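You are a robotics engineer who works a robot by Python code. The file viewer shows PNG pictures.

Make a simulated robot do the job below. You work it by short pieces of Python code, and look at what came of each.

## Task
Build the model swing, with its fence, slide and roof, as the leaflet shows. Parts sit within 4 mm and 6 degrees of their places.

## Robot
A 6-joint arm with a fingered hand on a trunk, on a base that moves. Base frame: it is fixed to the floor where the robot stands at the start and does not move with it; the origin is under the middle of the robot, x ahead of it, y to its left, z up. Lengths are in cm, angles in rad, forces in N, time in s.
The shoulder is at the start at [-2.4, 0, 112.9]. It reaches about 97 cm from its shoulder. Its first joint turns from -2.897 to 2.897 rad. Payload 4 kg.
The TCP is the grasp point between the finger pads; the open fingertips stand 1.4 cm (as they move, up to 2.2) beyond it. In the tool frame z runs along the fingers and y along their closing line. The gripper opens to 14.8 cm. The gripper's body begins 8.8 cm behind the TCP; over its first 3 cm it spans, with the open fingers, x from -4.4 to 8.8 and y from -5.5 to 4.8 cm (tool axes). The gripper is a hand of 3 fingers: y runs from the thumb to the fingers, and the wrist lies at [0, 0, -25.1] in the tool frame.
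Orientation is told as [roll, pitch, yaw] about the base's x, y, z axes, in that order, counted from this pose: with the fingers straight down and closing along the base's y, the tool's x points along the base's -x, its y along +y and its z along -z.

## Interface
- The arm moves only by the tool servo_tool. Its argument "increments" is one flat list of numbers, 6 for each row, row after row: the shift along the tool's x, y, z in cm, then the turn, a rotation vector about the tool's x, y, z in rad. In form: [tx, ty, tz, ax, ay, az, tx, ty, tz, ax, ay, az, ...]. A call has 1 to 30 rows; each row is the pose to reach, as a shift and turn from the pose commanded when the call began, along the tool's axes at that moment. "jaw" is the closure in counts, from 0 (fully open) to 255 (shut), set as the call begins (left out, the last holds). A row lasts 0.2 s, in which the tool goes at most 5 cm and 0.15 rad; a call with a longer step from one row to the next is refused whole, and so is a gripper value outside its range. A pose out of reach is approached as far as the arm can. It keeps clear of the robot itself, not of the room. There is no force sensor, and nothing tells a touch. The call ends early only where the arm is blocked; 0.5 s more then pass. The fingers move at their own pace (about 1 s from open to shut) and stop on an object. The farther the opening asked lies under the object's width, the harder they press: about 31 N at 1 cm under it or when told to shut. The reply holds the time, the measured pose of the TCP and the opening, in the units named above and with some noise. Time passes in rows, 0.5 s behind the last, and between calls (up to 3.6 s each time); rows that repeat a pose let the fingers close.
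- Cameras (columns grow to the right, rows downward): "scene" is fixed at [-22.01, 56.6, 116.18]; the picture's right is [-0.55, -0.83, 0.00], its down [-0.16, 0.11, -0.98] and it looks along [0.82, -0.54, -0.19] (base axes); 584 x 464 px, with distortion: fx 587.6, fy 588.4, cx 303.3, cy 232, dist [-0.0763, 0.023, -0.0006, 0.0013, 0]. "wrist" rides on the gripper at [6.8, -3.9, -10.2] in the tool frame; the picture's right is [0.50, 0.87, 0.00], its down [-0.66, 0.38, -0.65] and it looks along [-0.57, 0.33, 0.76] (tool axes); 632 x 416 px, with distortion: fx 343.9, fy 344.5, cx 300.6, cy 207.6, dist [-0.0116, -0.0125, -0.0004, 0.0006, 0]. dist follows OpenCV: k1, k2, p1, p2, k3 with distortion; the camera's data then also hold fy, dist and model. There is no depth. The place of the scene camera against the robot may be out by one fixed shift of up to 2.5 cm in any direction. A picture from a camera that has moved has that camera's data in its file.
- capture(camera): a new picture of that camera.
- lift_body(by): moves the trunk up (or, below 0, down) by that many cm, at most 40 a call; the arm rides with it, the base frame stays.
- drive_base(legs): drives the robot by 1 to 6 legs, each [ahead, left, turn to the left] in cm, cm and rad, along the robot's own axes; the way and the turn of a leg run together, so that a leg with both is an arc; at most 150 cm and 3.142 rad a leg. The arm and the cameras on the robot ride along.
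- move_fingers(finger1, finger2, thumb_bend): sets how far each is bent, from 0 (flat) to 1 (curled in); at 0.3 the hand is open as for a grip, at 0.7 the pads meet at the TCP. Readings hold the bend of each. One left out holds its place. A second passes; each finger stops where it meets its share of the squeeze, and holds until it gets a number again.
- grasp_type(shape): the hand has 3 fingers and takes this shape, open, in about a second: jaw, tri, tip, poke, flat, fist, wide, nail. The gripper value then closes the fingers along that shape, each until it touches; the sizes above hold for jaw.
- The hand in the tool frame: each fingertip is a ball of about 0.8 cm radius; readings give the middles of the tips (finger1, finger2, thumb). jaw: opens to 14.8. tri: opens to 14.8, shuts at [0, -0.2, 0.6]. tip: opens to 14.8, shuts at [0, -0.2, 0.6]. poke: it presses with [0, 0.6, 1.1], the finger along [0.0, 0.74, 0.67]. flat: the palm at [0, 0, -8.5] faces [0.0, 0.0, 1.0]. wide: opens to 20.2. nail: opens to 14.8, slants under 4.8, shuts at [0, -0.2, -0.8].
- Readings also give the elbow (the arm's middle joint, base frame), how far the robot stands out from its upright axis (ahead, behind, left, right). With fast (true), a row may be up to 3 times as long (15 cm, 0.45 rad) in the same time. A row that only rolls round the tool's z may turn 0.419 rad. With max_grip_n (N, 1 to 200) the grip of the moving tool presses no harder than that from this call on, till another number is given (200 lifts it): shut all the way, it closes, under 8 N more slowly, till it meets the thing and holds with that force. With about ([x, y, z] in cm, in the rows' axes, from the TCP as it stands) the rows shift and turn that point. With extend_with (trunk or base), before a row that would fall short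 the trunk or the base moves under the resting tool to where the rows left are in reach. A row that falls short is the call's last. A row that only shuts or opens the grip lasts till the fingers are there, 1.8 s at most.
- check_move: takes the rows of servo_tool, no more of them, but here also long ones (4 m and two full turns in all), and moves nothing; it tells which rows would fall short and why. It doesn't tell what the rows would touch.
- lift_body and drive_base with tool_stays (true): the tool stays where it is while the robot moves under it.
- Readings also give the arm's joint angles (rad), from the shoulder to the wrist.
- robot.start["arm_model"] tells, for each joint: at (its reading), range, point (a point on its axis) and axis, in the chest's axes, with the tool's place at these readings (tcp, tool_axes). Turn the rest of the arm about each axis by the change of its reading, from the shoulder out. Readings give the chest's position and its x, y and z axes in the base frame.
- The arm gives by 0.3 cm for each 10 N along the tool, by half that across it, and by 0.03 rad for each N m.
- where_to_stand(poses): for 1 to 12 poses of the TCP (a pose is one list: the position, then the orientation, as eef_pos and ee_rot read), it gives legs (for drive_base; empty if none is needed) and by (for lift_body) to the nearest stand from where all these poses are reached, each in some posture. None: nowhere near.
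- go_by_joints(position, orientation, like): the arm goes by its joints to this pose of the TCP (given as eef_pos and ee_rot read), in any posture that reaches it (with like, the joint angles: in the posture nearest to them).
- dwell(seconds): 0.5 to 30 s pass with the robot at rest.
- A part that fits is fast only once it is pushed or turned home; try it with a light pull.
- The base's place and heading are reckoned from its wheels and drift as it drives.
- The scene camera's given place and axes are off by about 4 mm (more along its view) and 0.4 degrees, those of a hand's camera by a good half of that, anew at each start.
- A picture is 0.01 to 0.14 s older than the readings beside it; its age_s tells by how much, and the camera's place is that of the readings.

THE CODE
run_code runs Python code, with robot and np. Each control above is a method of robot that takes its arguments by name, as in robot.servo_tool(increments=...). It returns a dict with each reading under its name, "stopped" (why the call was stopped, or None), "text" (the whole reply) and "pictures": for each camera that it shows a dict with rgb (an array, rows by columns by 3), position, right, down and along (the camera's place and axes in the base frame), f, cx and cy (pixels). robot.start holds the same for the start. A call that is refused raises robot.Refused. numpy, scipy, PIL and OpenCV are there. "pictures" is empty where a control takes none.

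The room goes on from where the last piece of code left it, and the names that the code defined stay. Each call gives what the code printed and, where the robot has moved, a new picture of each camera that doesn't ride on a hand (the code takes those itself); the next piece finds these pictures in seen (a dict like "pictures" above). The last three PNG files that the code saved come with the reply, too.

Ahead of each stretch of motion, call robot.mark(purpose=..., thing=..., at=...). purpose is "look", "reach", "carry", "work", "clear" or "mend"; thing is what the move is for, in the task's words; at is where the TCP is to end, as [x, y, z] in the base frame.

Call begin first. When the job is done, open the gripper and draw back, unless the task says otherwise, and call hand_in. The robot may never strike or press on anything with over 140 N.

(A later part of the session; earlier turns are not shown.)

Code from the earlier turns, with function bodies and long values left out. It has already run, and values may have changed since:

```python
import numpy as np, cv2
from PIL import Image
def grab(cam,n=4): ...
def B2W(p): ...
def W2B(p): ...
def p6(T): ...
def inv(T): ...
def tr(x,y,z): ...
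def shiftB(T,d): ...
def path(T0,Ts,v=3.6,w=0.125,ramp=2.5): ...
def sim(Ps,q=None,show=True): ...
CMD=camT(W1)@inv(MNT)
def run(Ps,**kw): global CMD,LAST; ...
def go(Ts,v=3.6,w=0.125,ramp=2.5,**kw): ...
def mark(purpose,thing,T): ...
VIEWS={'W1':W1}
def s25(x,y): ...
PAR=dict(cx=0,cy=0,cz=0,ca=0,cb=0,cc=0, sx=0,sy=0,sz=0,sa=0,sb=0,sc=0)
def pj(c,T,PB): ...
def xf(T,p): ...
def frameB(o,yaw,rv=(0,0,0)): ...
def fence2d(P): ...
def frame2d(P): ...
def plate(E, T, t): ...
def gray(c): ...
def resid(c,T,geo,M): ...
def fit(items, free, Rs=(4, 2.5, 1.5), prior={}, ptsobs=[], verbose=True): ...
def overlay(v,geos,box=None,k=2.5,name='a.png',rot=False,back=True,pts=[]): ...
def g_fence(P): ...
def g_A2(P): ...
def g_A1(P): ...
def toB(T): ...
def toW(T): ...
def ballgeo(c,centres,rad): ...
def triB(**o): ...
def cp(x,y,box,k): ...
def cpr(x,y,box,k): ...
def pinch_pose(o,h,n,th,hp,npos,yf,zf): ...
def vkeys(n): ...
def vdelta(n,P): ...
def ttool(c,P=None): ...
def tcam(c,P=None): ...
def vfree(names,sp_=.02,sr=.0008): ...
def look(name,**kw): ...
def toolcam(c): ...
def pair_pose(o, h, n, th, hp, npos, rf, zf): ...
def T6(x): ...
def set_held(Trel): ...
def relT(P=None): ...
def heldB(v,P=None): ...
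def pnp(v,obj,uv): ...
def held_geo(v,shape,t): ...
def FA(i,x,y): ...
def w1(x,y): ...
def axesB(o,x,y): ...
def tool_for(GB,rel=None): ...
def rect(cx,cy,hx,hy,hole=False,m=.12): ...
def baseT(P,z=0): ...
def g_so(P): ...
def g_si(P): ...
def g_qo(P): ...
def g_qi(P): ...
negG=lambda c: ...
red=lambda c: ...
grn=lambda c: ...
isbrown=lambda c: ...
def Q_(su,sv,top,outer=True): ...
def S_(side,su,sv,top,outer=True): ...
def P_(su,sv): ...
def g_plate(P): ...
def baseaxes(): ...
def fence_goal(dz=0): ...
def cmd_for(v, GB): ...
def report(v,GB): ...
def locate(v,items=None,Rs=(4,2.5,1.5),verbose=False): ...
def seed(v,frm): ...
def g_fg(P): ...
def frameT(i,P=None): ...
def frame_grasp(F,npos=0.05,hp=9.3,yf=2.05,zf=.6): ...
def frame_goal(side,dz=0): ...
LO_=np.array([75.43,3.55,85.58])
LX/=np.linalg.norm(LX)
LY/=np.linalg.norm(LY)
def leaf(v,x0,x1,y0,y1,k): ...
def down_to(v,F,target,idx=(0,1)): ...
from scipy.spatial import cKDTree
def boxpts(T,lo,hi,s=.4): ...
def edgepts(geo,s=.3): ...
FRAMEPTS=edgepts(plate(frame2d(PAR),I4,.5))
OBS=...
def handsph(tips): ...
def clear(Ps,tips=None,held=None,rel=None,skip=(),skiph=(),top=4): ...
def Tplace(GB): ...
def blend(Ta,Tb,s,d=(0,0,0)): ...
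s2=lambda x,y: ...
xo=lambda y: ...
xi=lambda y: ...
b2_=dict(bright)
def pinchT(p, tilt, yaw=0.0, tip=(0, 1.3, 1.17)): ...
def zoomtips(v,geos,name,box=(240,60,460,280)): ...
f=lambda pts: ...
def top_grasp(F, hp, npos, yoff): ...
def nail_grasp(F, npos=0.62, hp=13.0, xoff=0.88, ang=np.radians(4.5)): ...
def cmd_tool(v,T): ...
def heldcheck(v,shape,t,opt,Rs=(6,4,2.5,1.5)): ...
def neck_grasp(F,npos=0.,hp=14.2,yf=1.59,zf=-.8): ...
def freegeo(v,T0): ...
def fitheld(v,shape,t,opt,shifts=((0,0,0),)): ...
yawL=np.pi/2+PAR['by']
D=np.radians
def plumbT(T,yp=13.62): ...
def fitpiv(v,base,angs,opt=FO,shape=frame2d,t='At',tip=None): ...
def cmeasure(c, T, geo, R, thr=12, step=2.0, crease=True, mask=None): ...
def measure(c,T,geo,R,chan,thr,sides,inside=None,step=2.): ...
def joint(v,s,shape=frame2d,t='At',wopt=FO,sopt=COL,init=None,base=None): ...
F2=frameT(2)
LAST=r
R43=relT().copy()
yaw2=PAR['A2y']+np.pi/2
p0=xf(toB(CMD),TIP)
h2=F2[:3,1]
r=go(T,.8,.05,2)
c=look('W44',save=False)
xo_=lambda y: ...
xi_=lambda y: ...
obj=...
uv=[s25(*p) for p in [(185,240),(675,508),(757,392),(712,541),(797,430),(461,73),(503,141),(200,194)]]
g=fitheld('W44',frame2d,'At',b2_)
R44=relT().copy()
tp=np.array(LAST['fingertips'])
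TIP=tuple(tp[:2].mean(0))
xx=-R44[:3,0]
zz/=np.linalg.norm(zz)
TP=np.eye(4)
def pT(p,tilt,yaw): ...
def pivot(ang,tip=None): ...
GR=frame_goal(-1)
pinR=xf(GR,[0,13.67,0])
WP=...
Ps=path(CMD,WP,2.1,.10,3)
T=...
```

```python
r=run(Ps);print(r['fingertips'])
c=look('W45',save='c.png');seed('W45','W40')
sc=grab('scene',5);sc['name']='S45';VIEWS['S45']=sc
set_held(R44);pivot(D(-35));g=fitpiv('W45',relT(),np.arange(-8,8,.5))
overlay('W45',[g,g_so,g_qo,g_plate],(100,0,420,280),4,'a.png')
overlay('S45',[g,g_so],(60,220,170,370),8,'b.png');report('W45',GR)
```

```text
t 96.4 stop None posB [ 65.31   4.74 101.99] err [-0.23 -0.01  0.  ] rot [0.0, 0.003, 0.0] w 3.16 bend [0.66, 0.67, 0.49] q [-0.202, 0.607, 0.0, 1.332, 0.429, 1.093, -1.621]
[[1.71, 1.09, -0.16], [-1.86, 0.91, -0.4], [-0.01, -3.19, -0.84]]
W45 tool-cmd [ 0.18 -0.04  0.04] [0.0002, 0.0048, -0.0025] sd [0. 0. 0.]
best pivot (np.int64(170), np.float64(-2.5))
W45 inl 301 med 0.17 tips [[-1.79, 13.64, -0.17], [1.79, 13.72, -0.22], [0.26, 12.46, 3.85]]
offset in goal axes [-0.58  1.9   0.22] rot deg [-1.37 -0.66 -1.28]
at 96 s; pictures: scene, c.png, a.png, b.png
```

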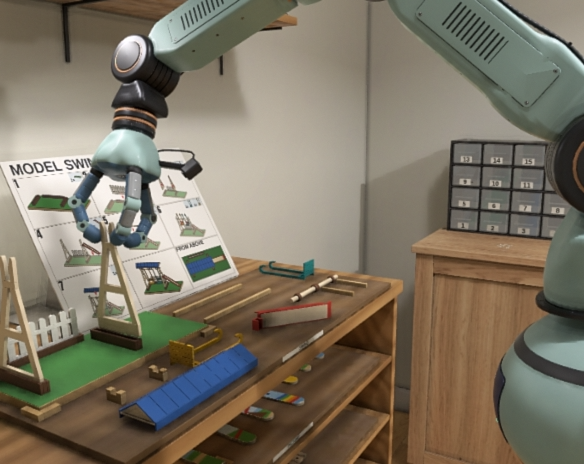

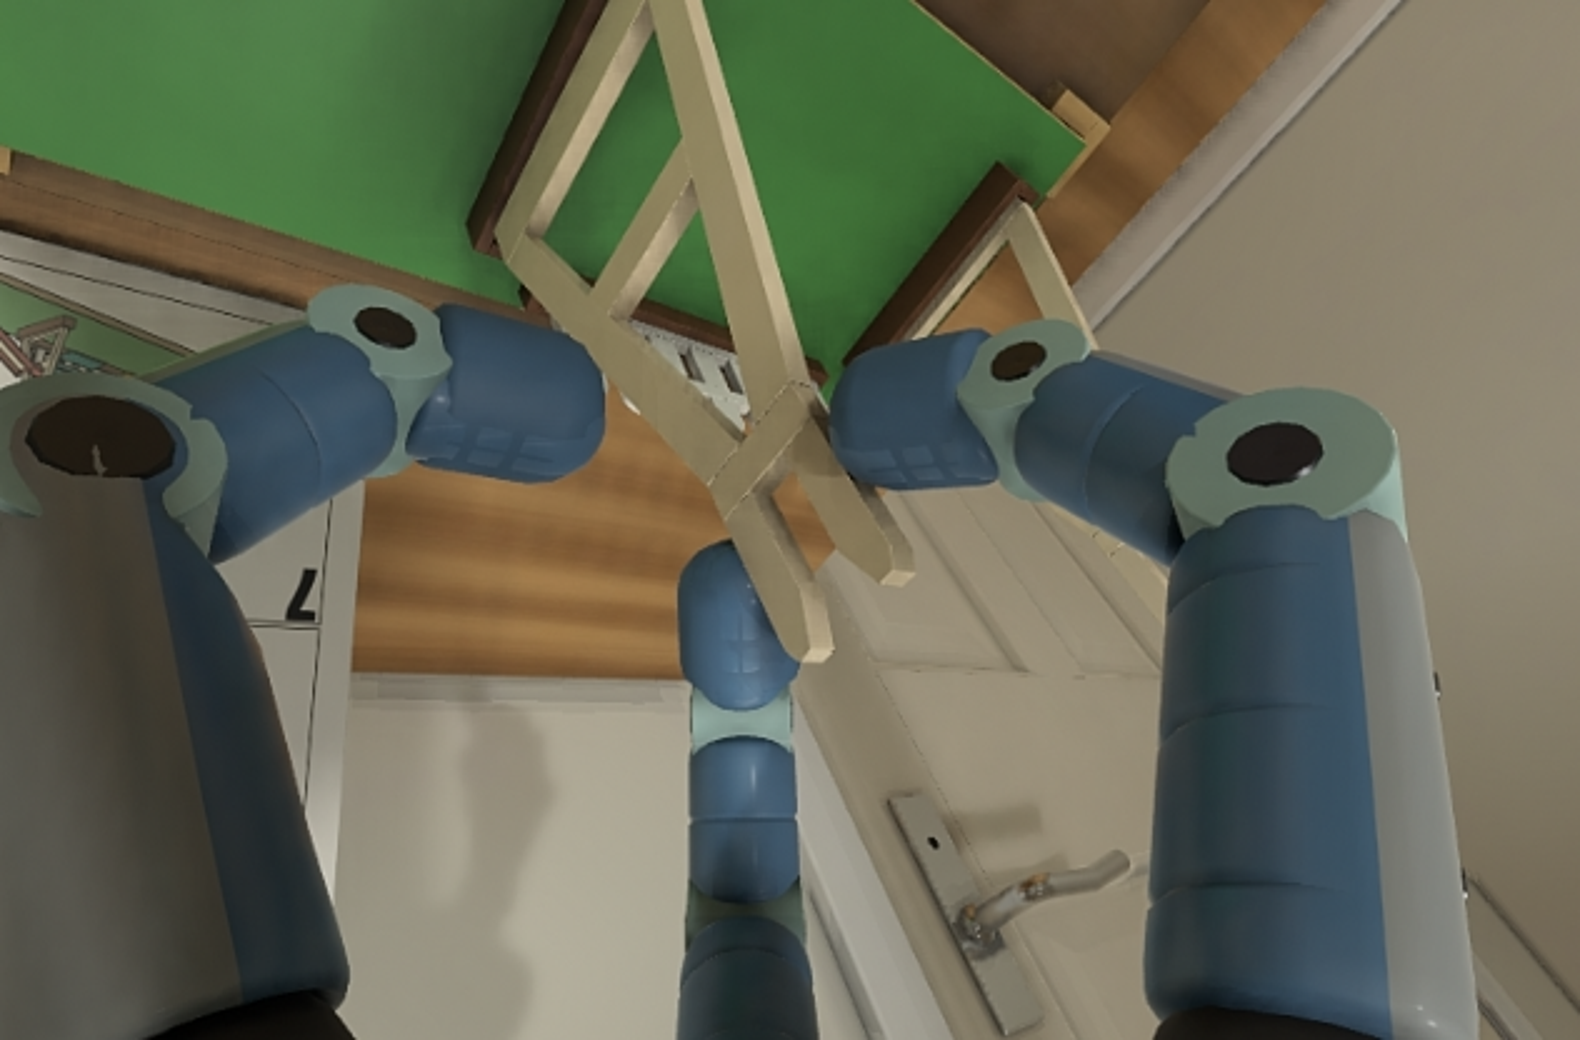

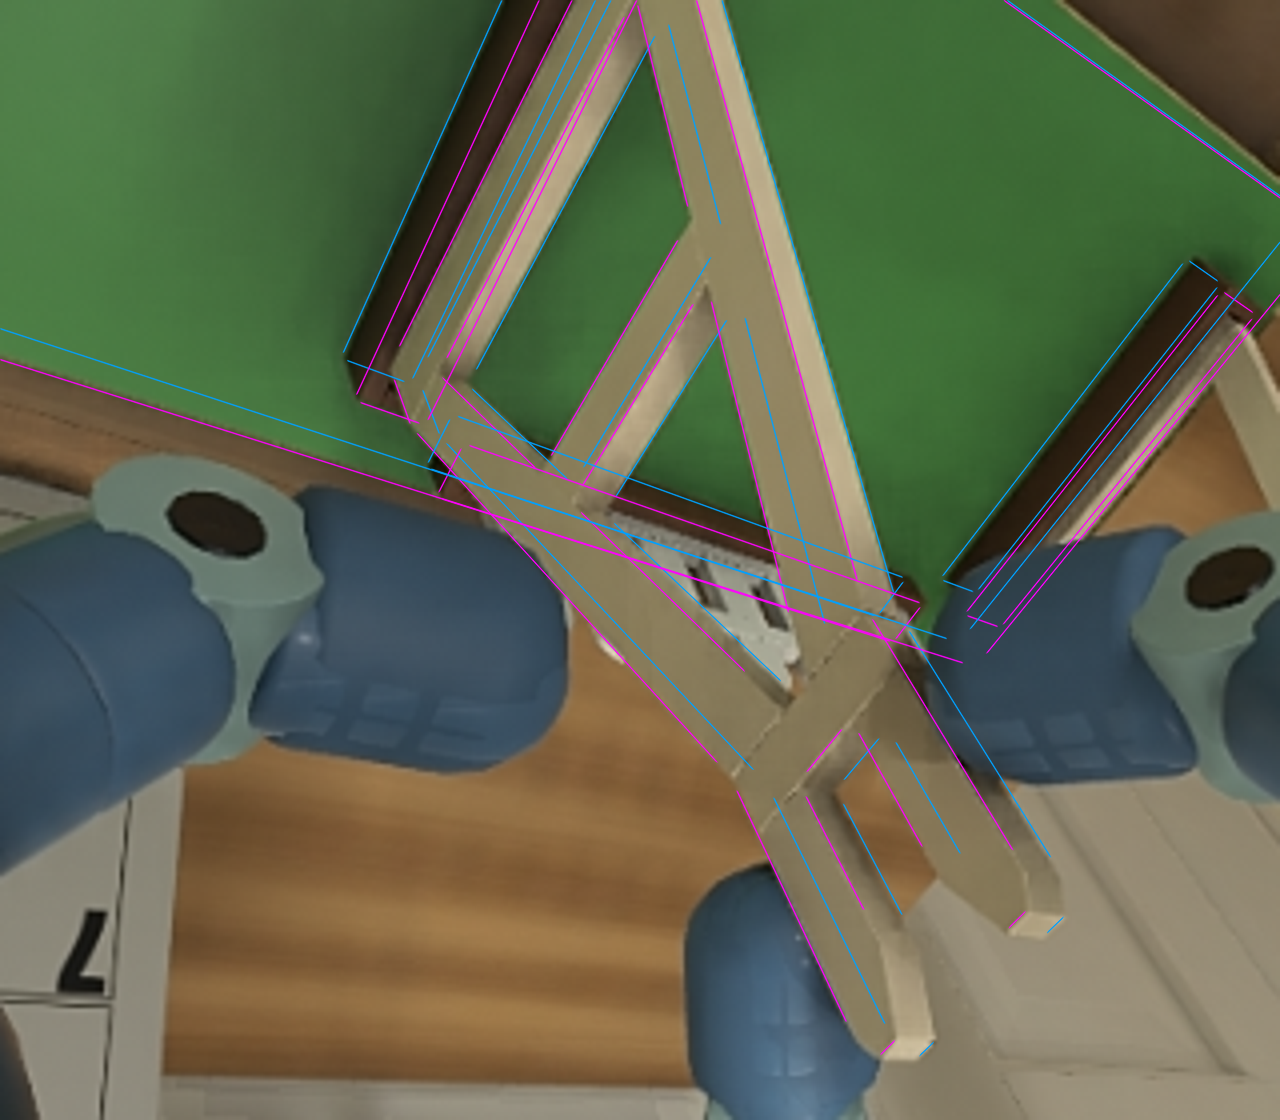

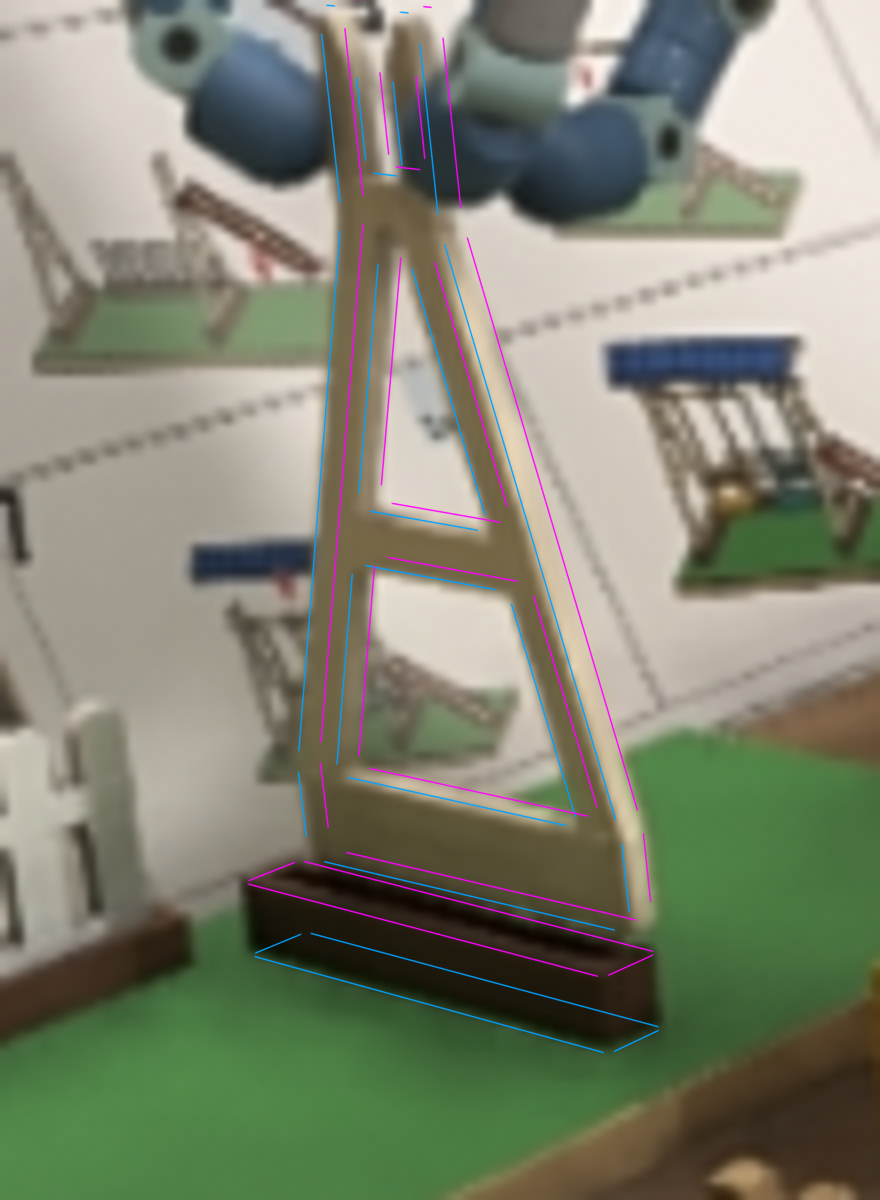

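```python
g=joint('W45','S45');report('W45',GR);R45=relT().copy()
overlay('W45',[g,g_so,g_qo,g_plate],(60,0,460,200),3.8,'a.png')
overlay('S45',[g,g_so],(60,220,170,370),8,'b.png')
```

```text
W45 g 358 med 0.18 mean 0.16
S45 g 221 med 0.23 mean -0.04
W45 g_so 99 med 0.11 mean -0.07
W45 g_qo 30 med 0.35 mean -0.24
W45 g_plate 53 med 0.15 mean -0.13
{'VW45_0': (0.0576, 0.042), 'VW45_1': (-0.0188, 0.036), 'VW45_2': (-0.101, 0.017), 'VW45_3': (0.002, 0.001), 'VW45_4': (-0.0007, 0.001), 'VW45_5': (0.0029, 0.001), 'h0': (-0.0125, 0.007), 'h1': (-0.0005, 0.013), 'h2': (0.0115, 0.008), 'h3': (-0.0022, 0.001), 'h4': (0.0015, 0.002), 'h5': (-0.0021, 0.001)}
offset in goal axes [-0.52  1.8   0.24] rot deg [-1.64 -0.75 -1.28]
at 96 s; pictures: a.png, b.png
```

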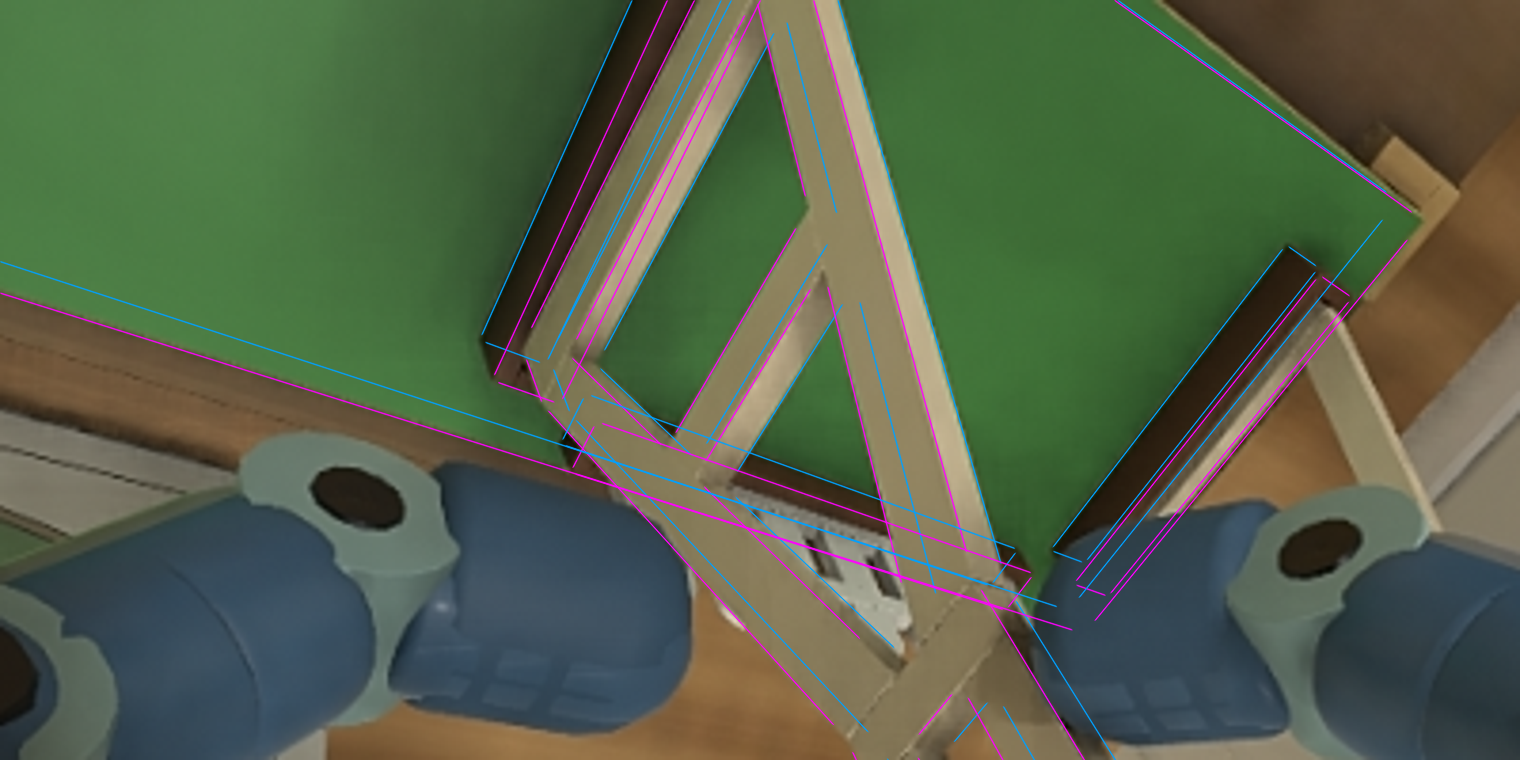

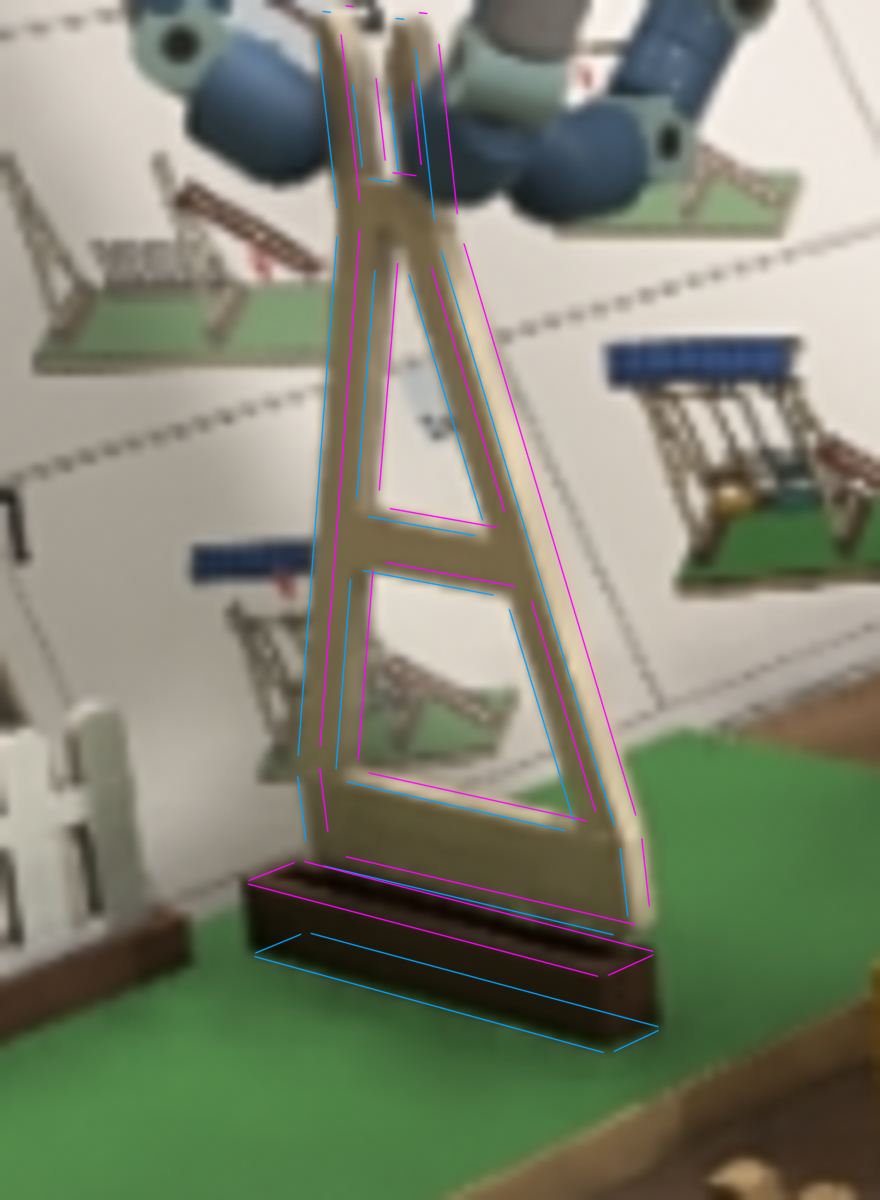

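```python
Gh=frame_goal(-1,1.37+.2)@T6([0,0,0,D(-1.64),0,0])
r=go(cmd_for('W45',Gh),.3,.02,1.5)
c=look('W46',save=False);seed('W46','W45')
sc=grab('scene',5);sc['name']='S46';VIEWS['S46']=sc
g=fitpiv('W46',R45,np.arange(-2,2,.25));g=joint('W46','S46');report('W46',GR);R46=relT().copy()
overlay('W46',[g,g_so,g_qo],(150,0,330,140),7,'a.png')
overlay('S46',[g,g_so],(80,300,160,360),14,'b.png')
```

```text
t 97.1 stop None posB [ 65.49   5.04 101.74] err [-0.29  0.05 -0.02] rot [-0.0, 0.002, 0.002] w 3.16 bend [0.66, 0.67, 0.49] q [-0.206, 0.607, 0.0, 1.34, 0.433, 1.07, -1.639]
W46 tool-cmd [ 0.18 -0.17  0.13] [-0.0017, 0.0021, 0.0031] sd [0. 0. 0.]
best pivot (np.int64(315), np.float64(0.25))
W46 inl 284 med 0.17 tips [[-1.8, 13.65, -0.17], [1.79, 13.73, -0.21], [0.25, 12.45, 3.84]]
W46 g 352 med 0.17 mean 0.19
S46 g 230 med 0.20 mean 0.11
W46 g_so 96 med 0.10 mean -0.00
W46 g_qo 35 med 0.17 mean -0.15
W46 g_plate 50 med 0.22 mean -0.20
{'VW46_0': (0.0699, 0.053), 'VW46_1': (0.1156, 0.046), 'VW46_2': (-0.1994, 0.018), 'VW46_3': (0.0036, 0.002), 'VW46_4': (0.0025, 0.002), 'VW46_5': (0.0036, 0.001), 'h0': (-0.005, 0.008), 'h1': (0.0043, 0.014), 'h2': (0.0078, 0.009), 'h3': (-0.0011, 0.001), 'h4': (0.0006, 0.002), 'h5': (-0.0008, 0.001)}
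offset in goal axes [-0.08  1.57  0.06] rot deg [-1.76 -0.36 -0.15]
at 97 s; pictures: scene, a.png, b.png
```

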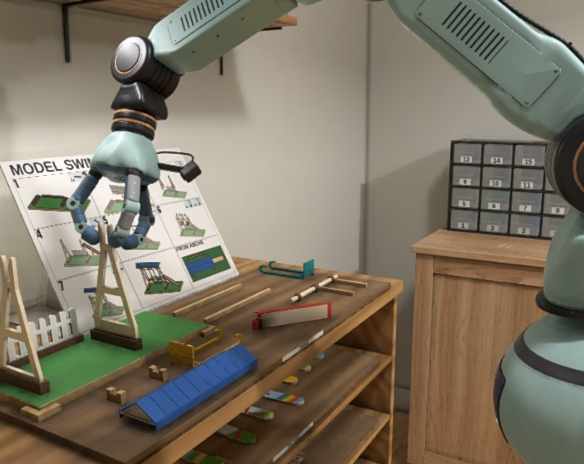

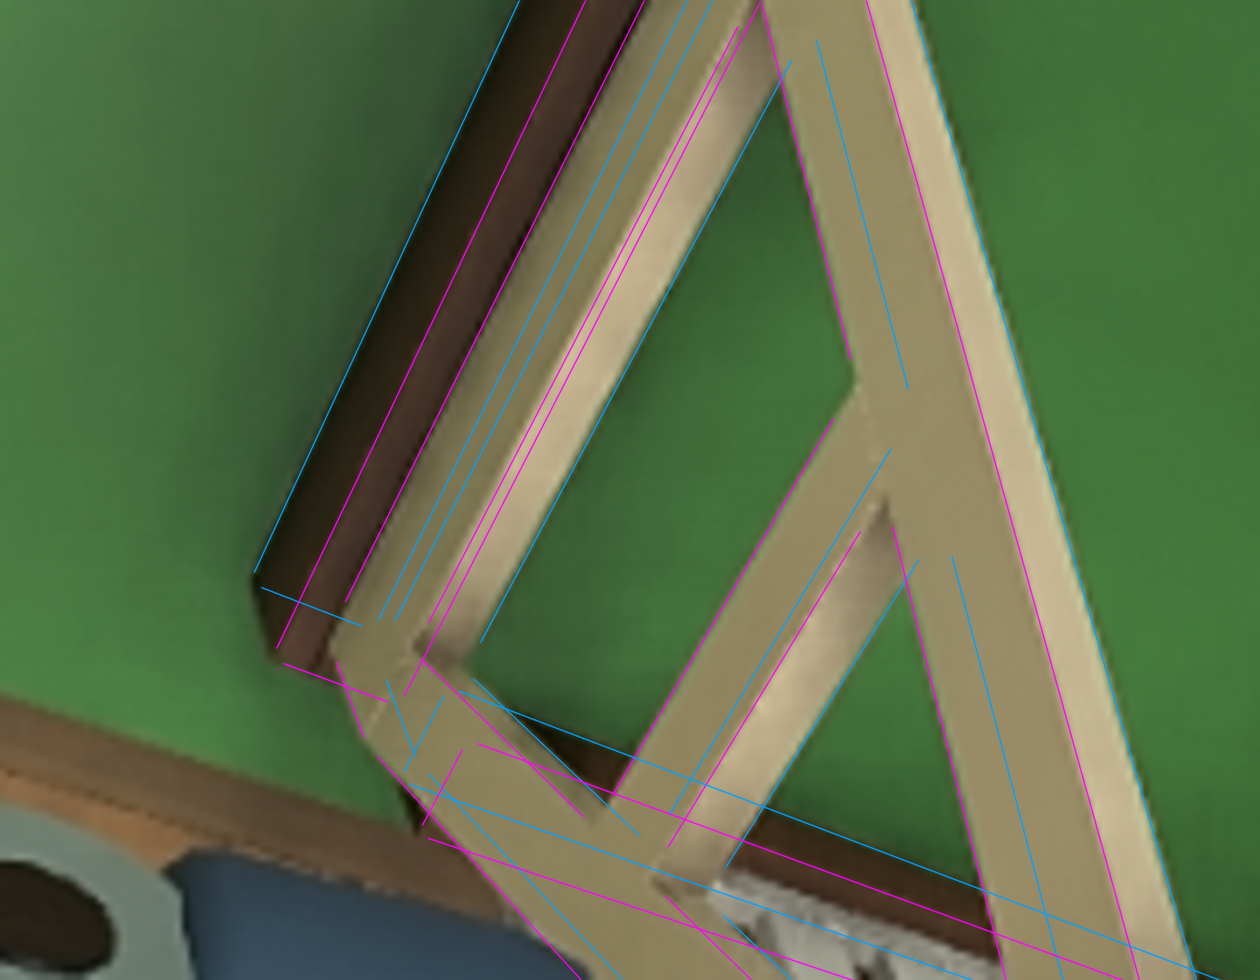

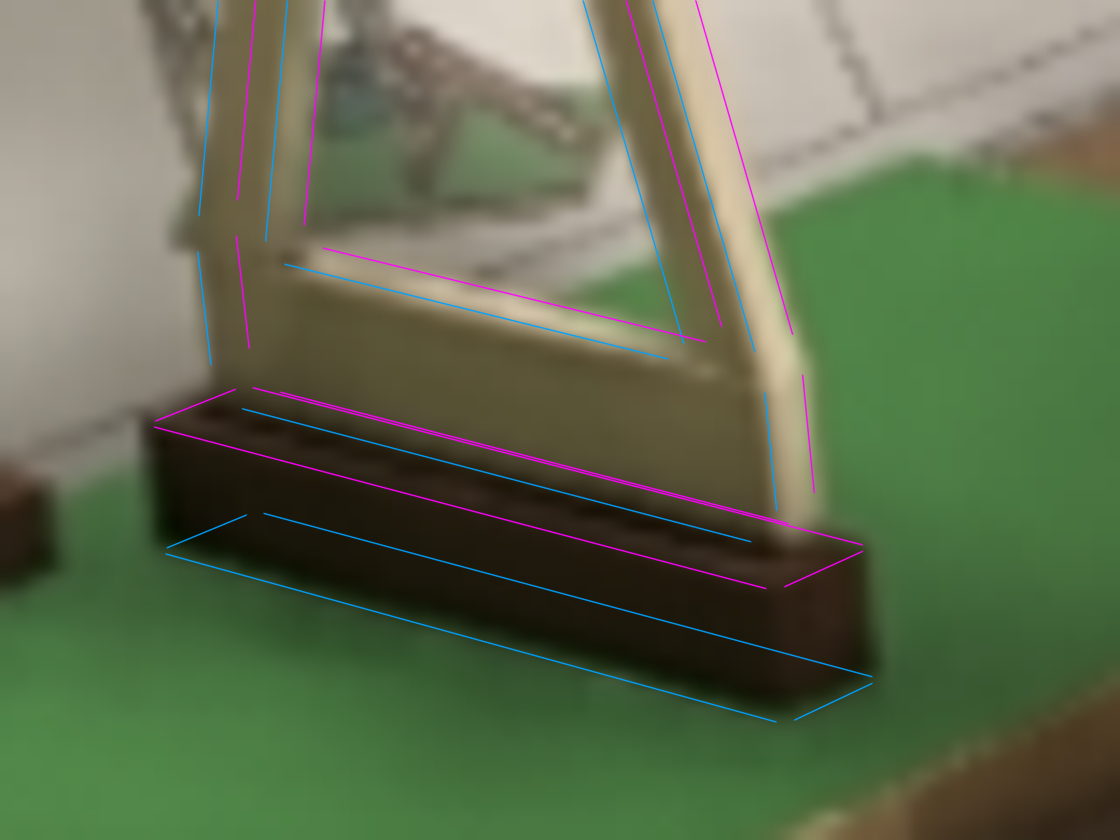

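```python
r=go([shiftB(CMD,[.06,.05,-.2]),shiftB(CMD,[.06,.05,-.82])],.3,.04,1.5)
c=look('W47',save=False);seed('W47','W46')
sc=grab('scene',5);sc['name']='S47';VIEWS['S47']=sc
g=fitpiv('W47',R46,np.arange(-2,2,.25));g=joint('W47','S47');report('W47',GR);R47=relT().copy();print(r['fingertips'])
overlay('S47',[g,g_so],(80,300,160,360),14,'b.png')
```

```text
t 98.3 stop None posB [ 65.66   4.93 100.94] err [-0.18 -0.11  0.  ] rot [-0.0, 0.004, 0.003] w 3.16 bend [0.66, 0.67, 0.49] q [-0.206, 0.618, 0.0, 1.344, 0.436, 1.056, -1.644]
W47 tool-cmd [ 0.31 -0.12  0.02] [-0.0008, 0.0041, 0.0025] sd [0. 0. 0.]
best pivot (np.int64(304), np.float64(0.0))
W47 inl 301 med 0.10 tips [[-1.85, 13.67, -0.09], [1.73, 13.76, -0.14], [0.21, 12.46, 3.91]]
W47 g 314 med 0.12 mean 0.09
S47 g 212 med 0.17 mean 0.07
W47 g_so 94 med 0.08 mean 0.02
W47 g_qo 29 med 0.19 mean -0.17
W47 g_plate 50 med 0.24 mean -0.23
{'VW47_0': (-0.089, 0.038), 'VW47_1': (-0.0191, 0.032), 'VW47_2': (-0.092, 0.017), 'VW47_3': (-0.0007, 0.001), 'VW47_4': (-0.0002, 0.001), 'VW47_5': (0.0015, 0.001), 'h0': (-0.005, 0.007), 'h1': (0.0245, 0.013), 'h2': (0.0058, 0.008), 'h3': (0.0018, 0.001), 'h4': (0.0028, 0.002), 'h5': (0.0013, 0.001)}
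offset in goal axes [0.03 0.73 0.01] rot deg [-1.73 -0.15 -0.3 ]
[[1.71, 1.09, -0.16], [-1.86, 0.91, -0.4], [-0.01, -3.19, -0.84]]
at 98 s; pictures: scene, b.png
```

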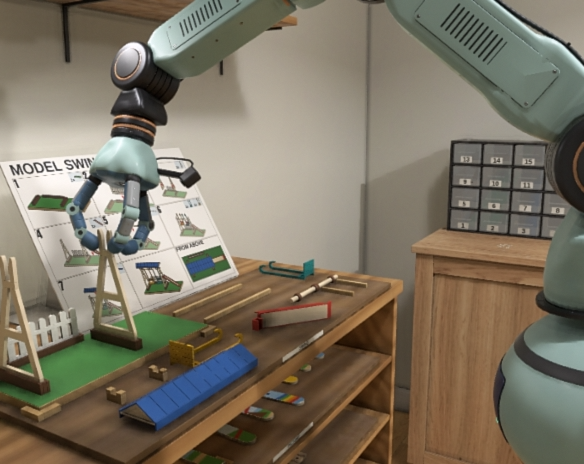

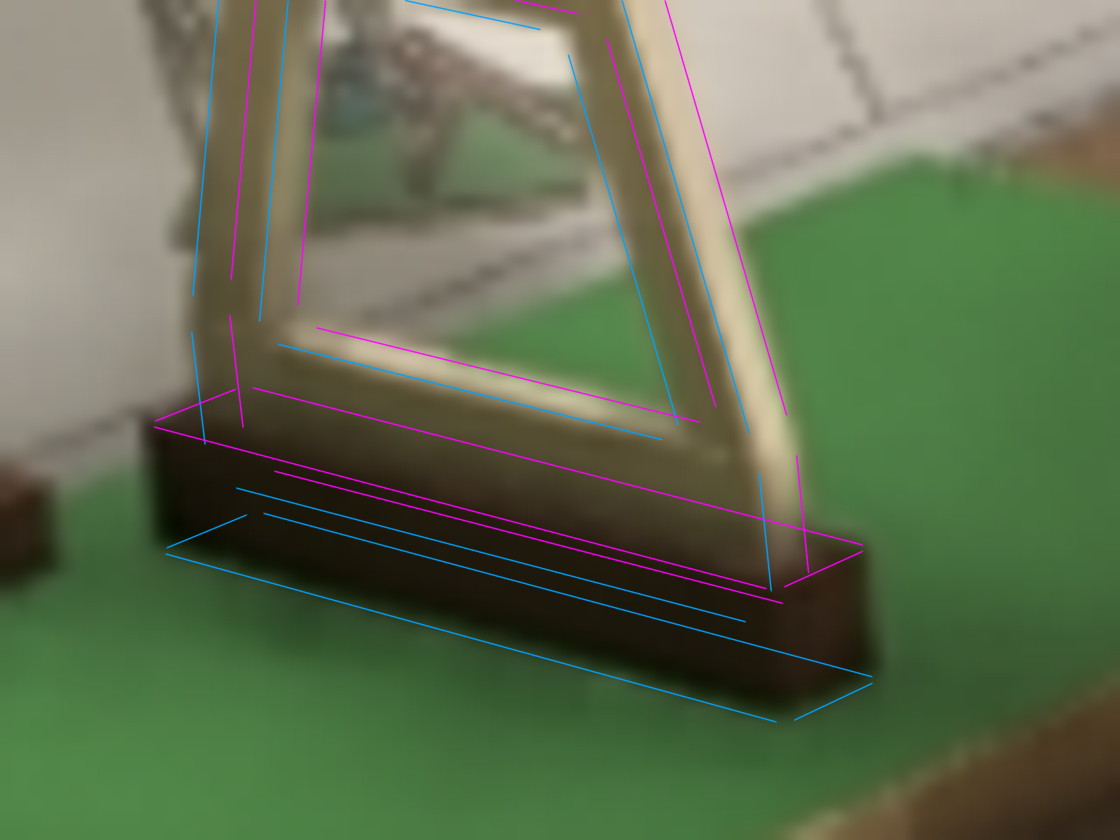

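```python
H=heldB('W47');pp=xf(inv(R47),TIP);d=xf(GR,pp)-xf(H,pp);print(d)
T1=shiftB(CMD,[d[0]*.5,d[1]*.7,-.27]);T2=shiftB(CMD,[d[0]*.7,d[1],d[2]-.04])
r=run(path(CMD,[T1,T2],.25,.04,1.5))
c=look('W48',save=False);seed('W48','W47')
sc=grab('scene',5);sc['name']='S48';VIEWS['S48']=sc
set_held(R47);pivot(D(-1.7));g=fitpiv('W48',relT(),np.arange(-2,2,.25))
g=joint('W48','S48');report('W48',GR);print(r['fingertips'])
overlay('S48',[g,g_so],(60,220,170,370),8,'b.png')
```

```text
[-0.11 -0.41 -0.72]
t 99.8 stop None posB [ 65.55   4.64 100.2 ] err [-0.22  0.    0.02] rot [-0.002, 0.002, 0.002] w 3.18 bend [0.66, 0.67, 0.49] q [-0.201, 0.623, 0.0, 1.358, 0.442, 1.04, -1.66]
W48 tool-cmd [ 0.25 -0.11  0.13] [-0.0012, 0.0008, 0.0032] sd [0. 0. 0.]
best pivot (np.int64(211), np.float64(-0.5))
W48 inl 293 med 0.10 tips [[-1.81, 13.5, -0.1], [1.76, 13.52, -0.17], [0.24, 12.39, 3.94]]
W48 g 302 med 0.12 mean 0.05
S48 g 224 med 0.32 mean -0.04
W48 g_so 133 med 0.08 mean -0.03
W48 g_qo 31 med 0.32 mean -0.23
W48 g_plate 50 med 0.05 mean 0.01
{'VW48_0': (-0.045, 0.041), 'VW48_1': (-0.1297, 0.034), 'VW48_2': (-0.0889, 0.02), 'VW48_3': (-0.0049, 0.001), 'VW48_4': (0.0011, 0.002), 'VW48_5': (-0.002, 0.001), 'h0': (-0.011, 0.008), 'h1': (0.0134, 0.014), 'h2': (0.0072, 0.008), 'h3': (0.0001, 0.001), 'h4': (0.0036, 0.002), 'h5': (-0.0005, 0.001)}
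offset in goal axes [ 0.02  0.   -0.04] rot deg [ 0.12 -0.04  0.06]
[[1.71, 1.09, -0.16], [-1.85, 0.91, -0.34], [-0.01, -3.19, -0.84]]
at 100 s; pictures: scene, b.png
```

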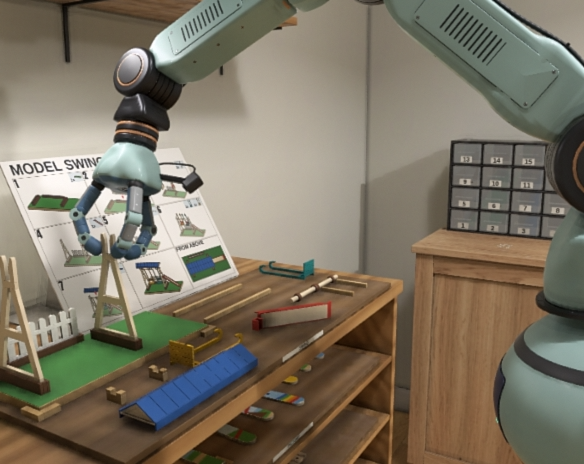

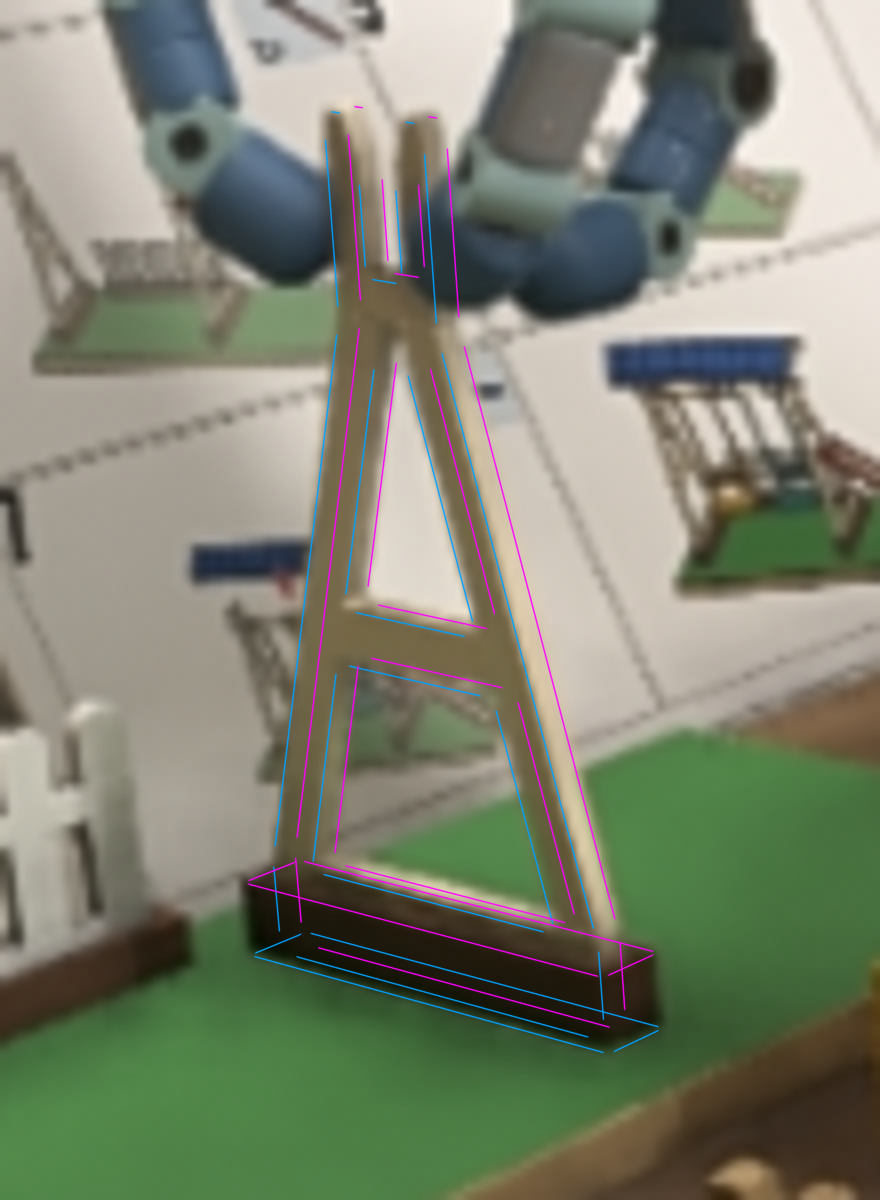

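```python
print(LO_,LX,LY)
ctr=np.array([49,-14.5,87.5]);ims=[]
for k,c_ in VIEWS.items():
    if 'tool' not in c_: continue
    T=tcam(c_);p=B2W(np.array([ctr,[53,-8,87.5],[45,-21,87.5]]));z=(p-T[:3,3])@T[:3,2]
    if z.min()>1:
        uv=pj(c_,T,W2B(p));ok=[(0<a<632 and 0<b<416) for a,b in uv]
        if any(ok):print(k,ok,z.round(0),uv.round(0).tolist(),W2B(T[:3,3]).round(0))
```

```text
[75.43  3.55 85.58] [-0.02 -1.    0.  ] [ 0.48 -0.01  0.88]
W1 [np.True_, np.True_, np.True_] [41. 46. 37.] [[454.0, 162.0], [467.0, 204.0], [438.0, 109.0]] [ 38. -42. 122.]
W3 [np.True_, np.False_, np.True_] [29. 27. 31.] [[174.0, 67.0], [168.0, -34.0], [180.0, 158.0]] [ 70. -33. 105.]
W4 [np.True_, np.False_, np.True_] [26. 25. 28.] [[126.0, 34.0], [117.0, -76.0], [135.0, 135.0]] [ 70. -35. 101.]
W5 [np.True_, np.False_, np.True_] [26. 25. 28.] [[126.0, 34.0], [117.0, -76.0], [135.0, 135.0]] [ 70. -35. 101.]
W6 [np.True_, np.False_, np.True_] [25. 24. 27.] [[110.0, 31.0], [100.0, -85.0], [120.0, 136.0]] [ 70. -35. 100.]
W7 [np.True_, np.False_, np.True_] [25. 23. 27.] [[108.0, 31.0], [97.0, -85.0], [119.0, 136.0]] [ 70. -35. 100.]
W8 [np.True_, np.False_, np.True_] [25. 23. 27.] [[107.0, 32.0], [97.0, -84.0], [118.0, 136.0]] [ 70. -35. 100.]
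W9 [np.True_, np.False_, np.True_] [28. 26. 30.] [[155.0, 42.0], [148.0, -61.0], [163.0, 137.0]] [ 70. -35. 104.]
W10 [np.True_, np.False_, np.True_] [28. 26. 30.] [[155.0, 42.0], [148.0, -61.0], [163.0, 137.0]] [ 70. -35. 104.]
W11 [np.False_, np.True_, np.False_] [25. 24. 27.] [[-16.0, 333.0], [35.0, 270.0], [-58.0, 386.0]] [ 55.  16. 107.]
W17 [np.False_, np.True_, np.False_] [22. 20. 23.] [[-18.0, 182.0], [62.0, 125.0], [-80.0, 229.0]] [ 58.   7. 106.]
W18 [np.False_, np.False_, np.True_] [17. 13. 21.] [[89.0, -26.0], [187.0, -140.0], [28.0, 48.0]] [ 66.  -8. 102.]
W20 [np.False_, np.False_, np.True_] [18. 14. 22.] [[108.0, -16.0], [208.0, -123.0], [46.0, 54.0]] [ 65.  -7. 103.]
W21 [np.False_, np.False_, np.True_] [20. 18. 22.] [[149.0, -8.0], [258.0, -95.0], [60.0, 65.0]] [ 51.  -7. 111.]
W25 [np.True_, np.True_, np.True_] [26. 22. 31.] [[201.0, 282.0], [125.0, 217.0], [256.0, 328.0]] [ 71. -10. 104.]
W26 [np.True_, np.True_, np.True_] [26. 22. 30.] [[181.0, 355.0], [92.0, 308.0], [245.0, 389.0]] [ 76. -12. 100.]
W27 [np.True_, np.True_, np.False_] [23. 19. 27.] [[145.0, 386.0], [43.0, 335.0], [216.0, 420.0]] [ 75. -12.  97.]
W28 [np.True_, np.True_, np.False_] [23. 19. 28.] [[146.0, 384.0], [44.0, 333.0], [217.0, 418.0]] [ 75. -12.  97.]
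W29 [np.True_, np.True_, np.True_] [25. 20. 29.] [[154.0, 357.0], [61.0, 304.0], [220.0, 394.0]] [ 75. -12.  99.]
W43 [np.False_, np.False_, np.True_] [5. 1. 8.] [[4537.0, 5846.0], [696152.0, 2122846.0], [465.0, 330.0]] [ 68. -17.  98.]
at 100 s; pictures: none, as the robot has not moved
```

```python
def cropim(v,box,k): 
    x0,y0,x1,y1=box;return Image.fromarray(VIEWS[v]['rgb']).crop(box).resize((int((x1-x0)*k),int((y1-y0)*k)),Image.BICUBIC)
def sheet(ims,name,cols=None):
    cols=cols or len(ims);rows_=[ims[i:i+cols] for i in range(0,len(ims),cols)]
    W=max(sum(i.width for i in r_) for r_ in rows_);H=sum(max(i.height for i in r_) for r_ in rows_);S=Image.new('RGB',(W,H));y=0
    for r_ in rows_:
        x=0
        for i in r_:S.paste(i,(x,y));x+=i.width
        y+=max(i.height for i in r_)
    S.save(name)
sheet([cropim('W1',(410,90,500,230),8),cropim('W10',(120,0,220,160),7)],'a.png')
cropim('W25',(90,180,290,360),7).save('b.png')
cropim('S48',(240,290,345,340),14).save('c.png')
```

```text
at 100 s; pictures: a.png, b.png, c.png
```

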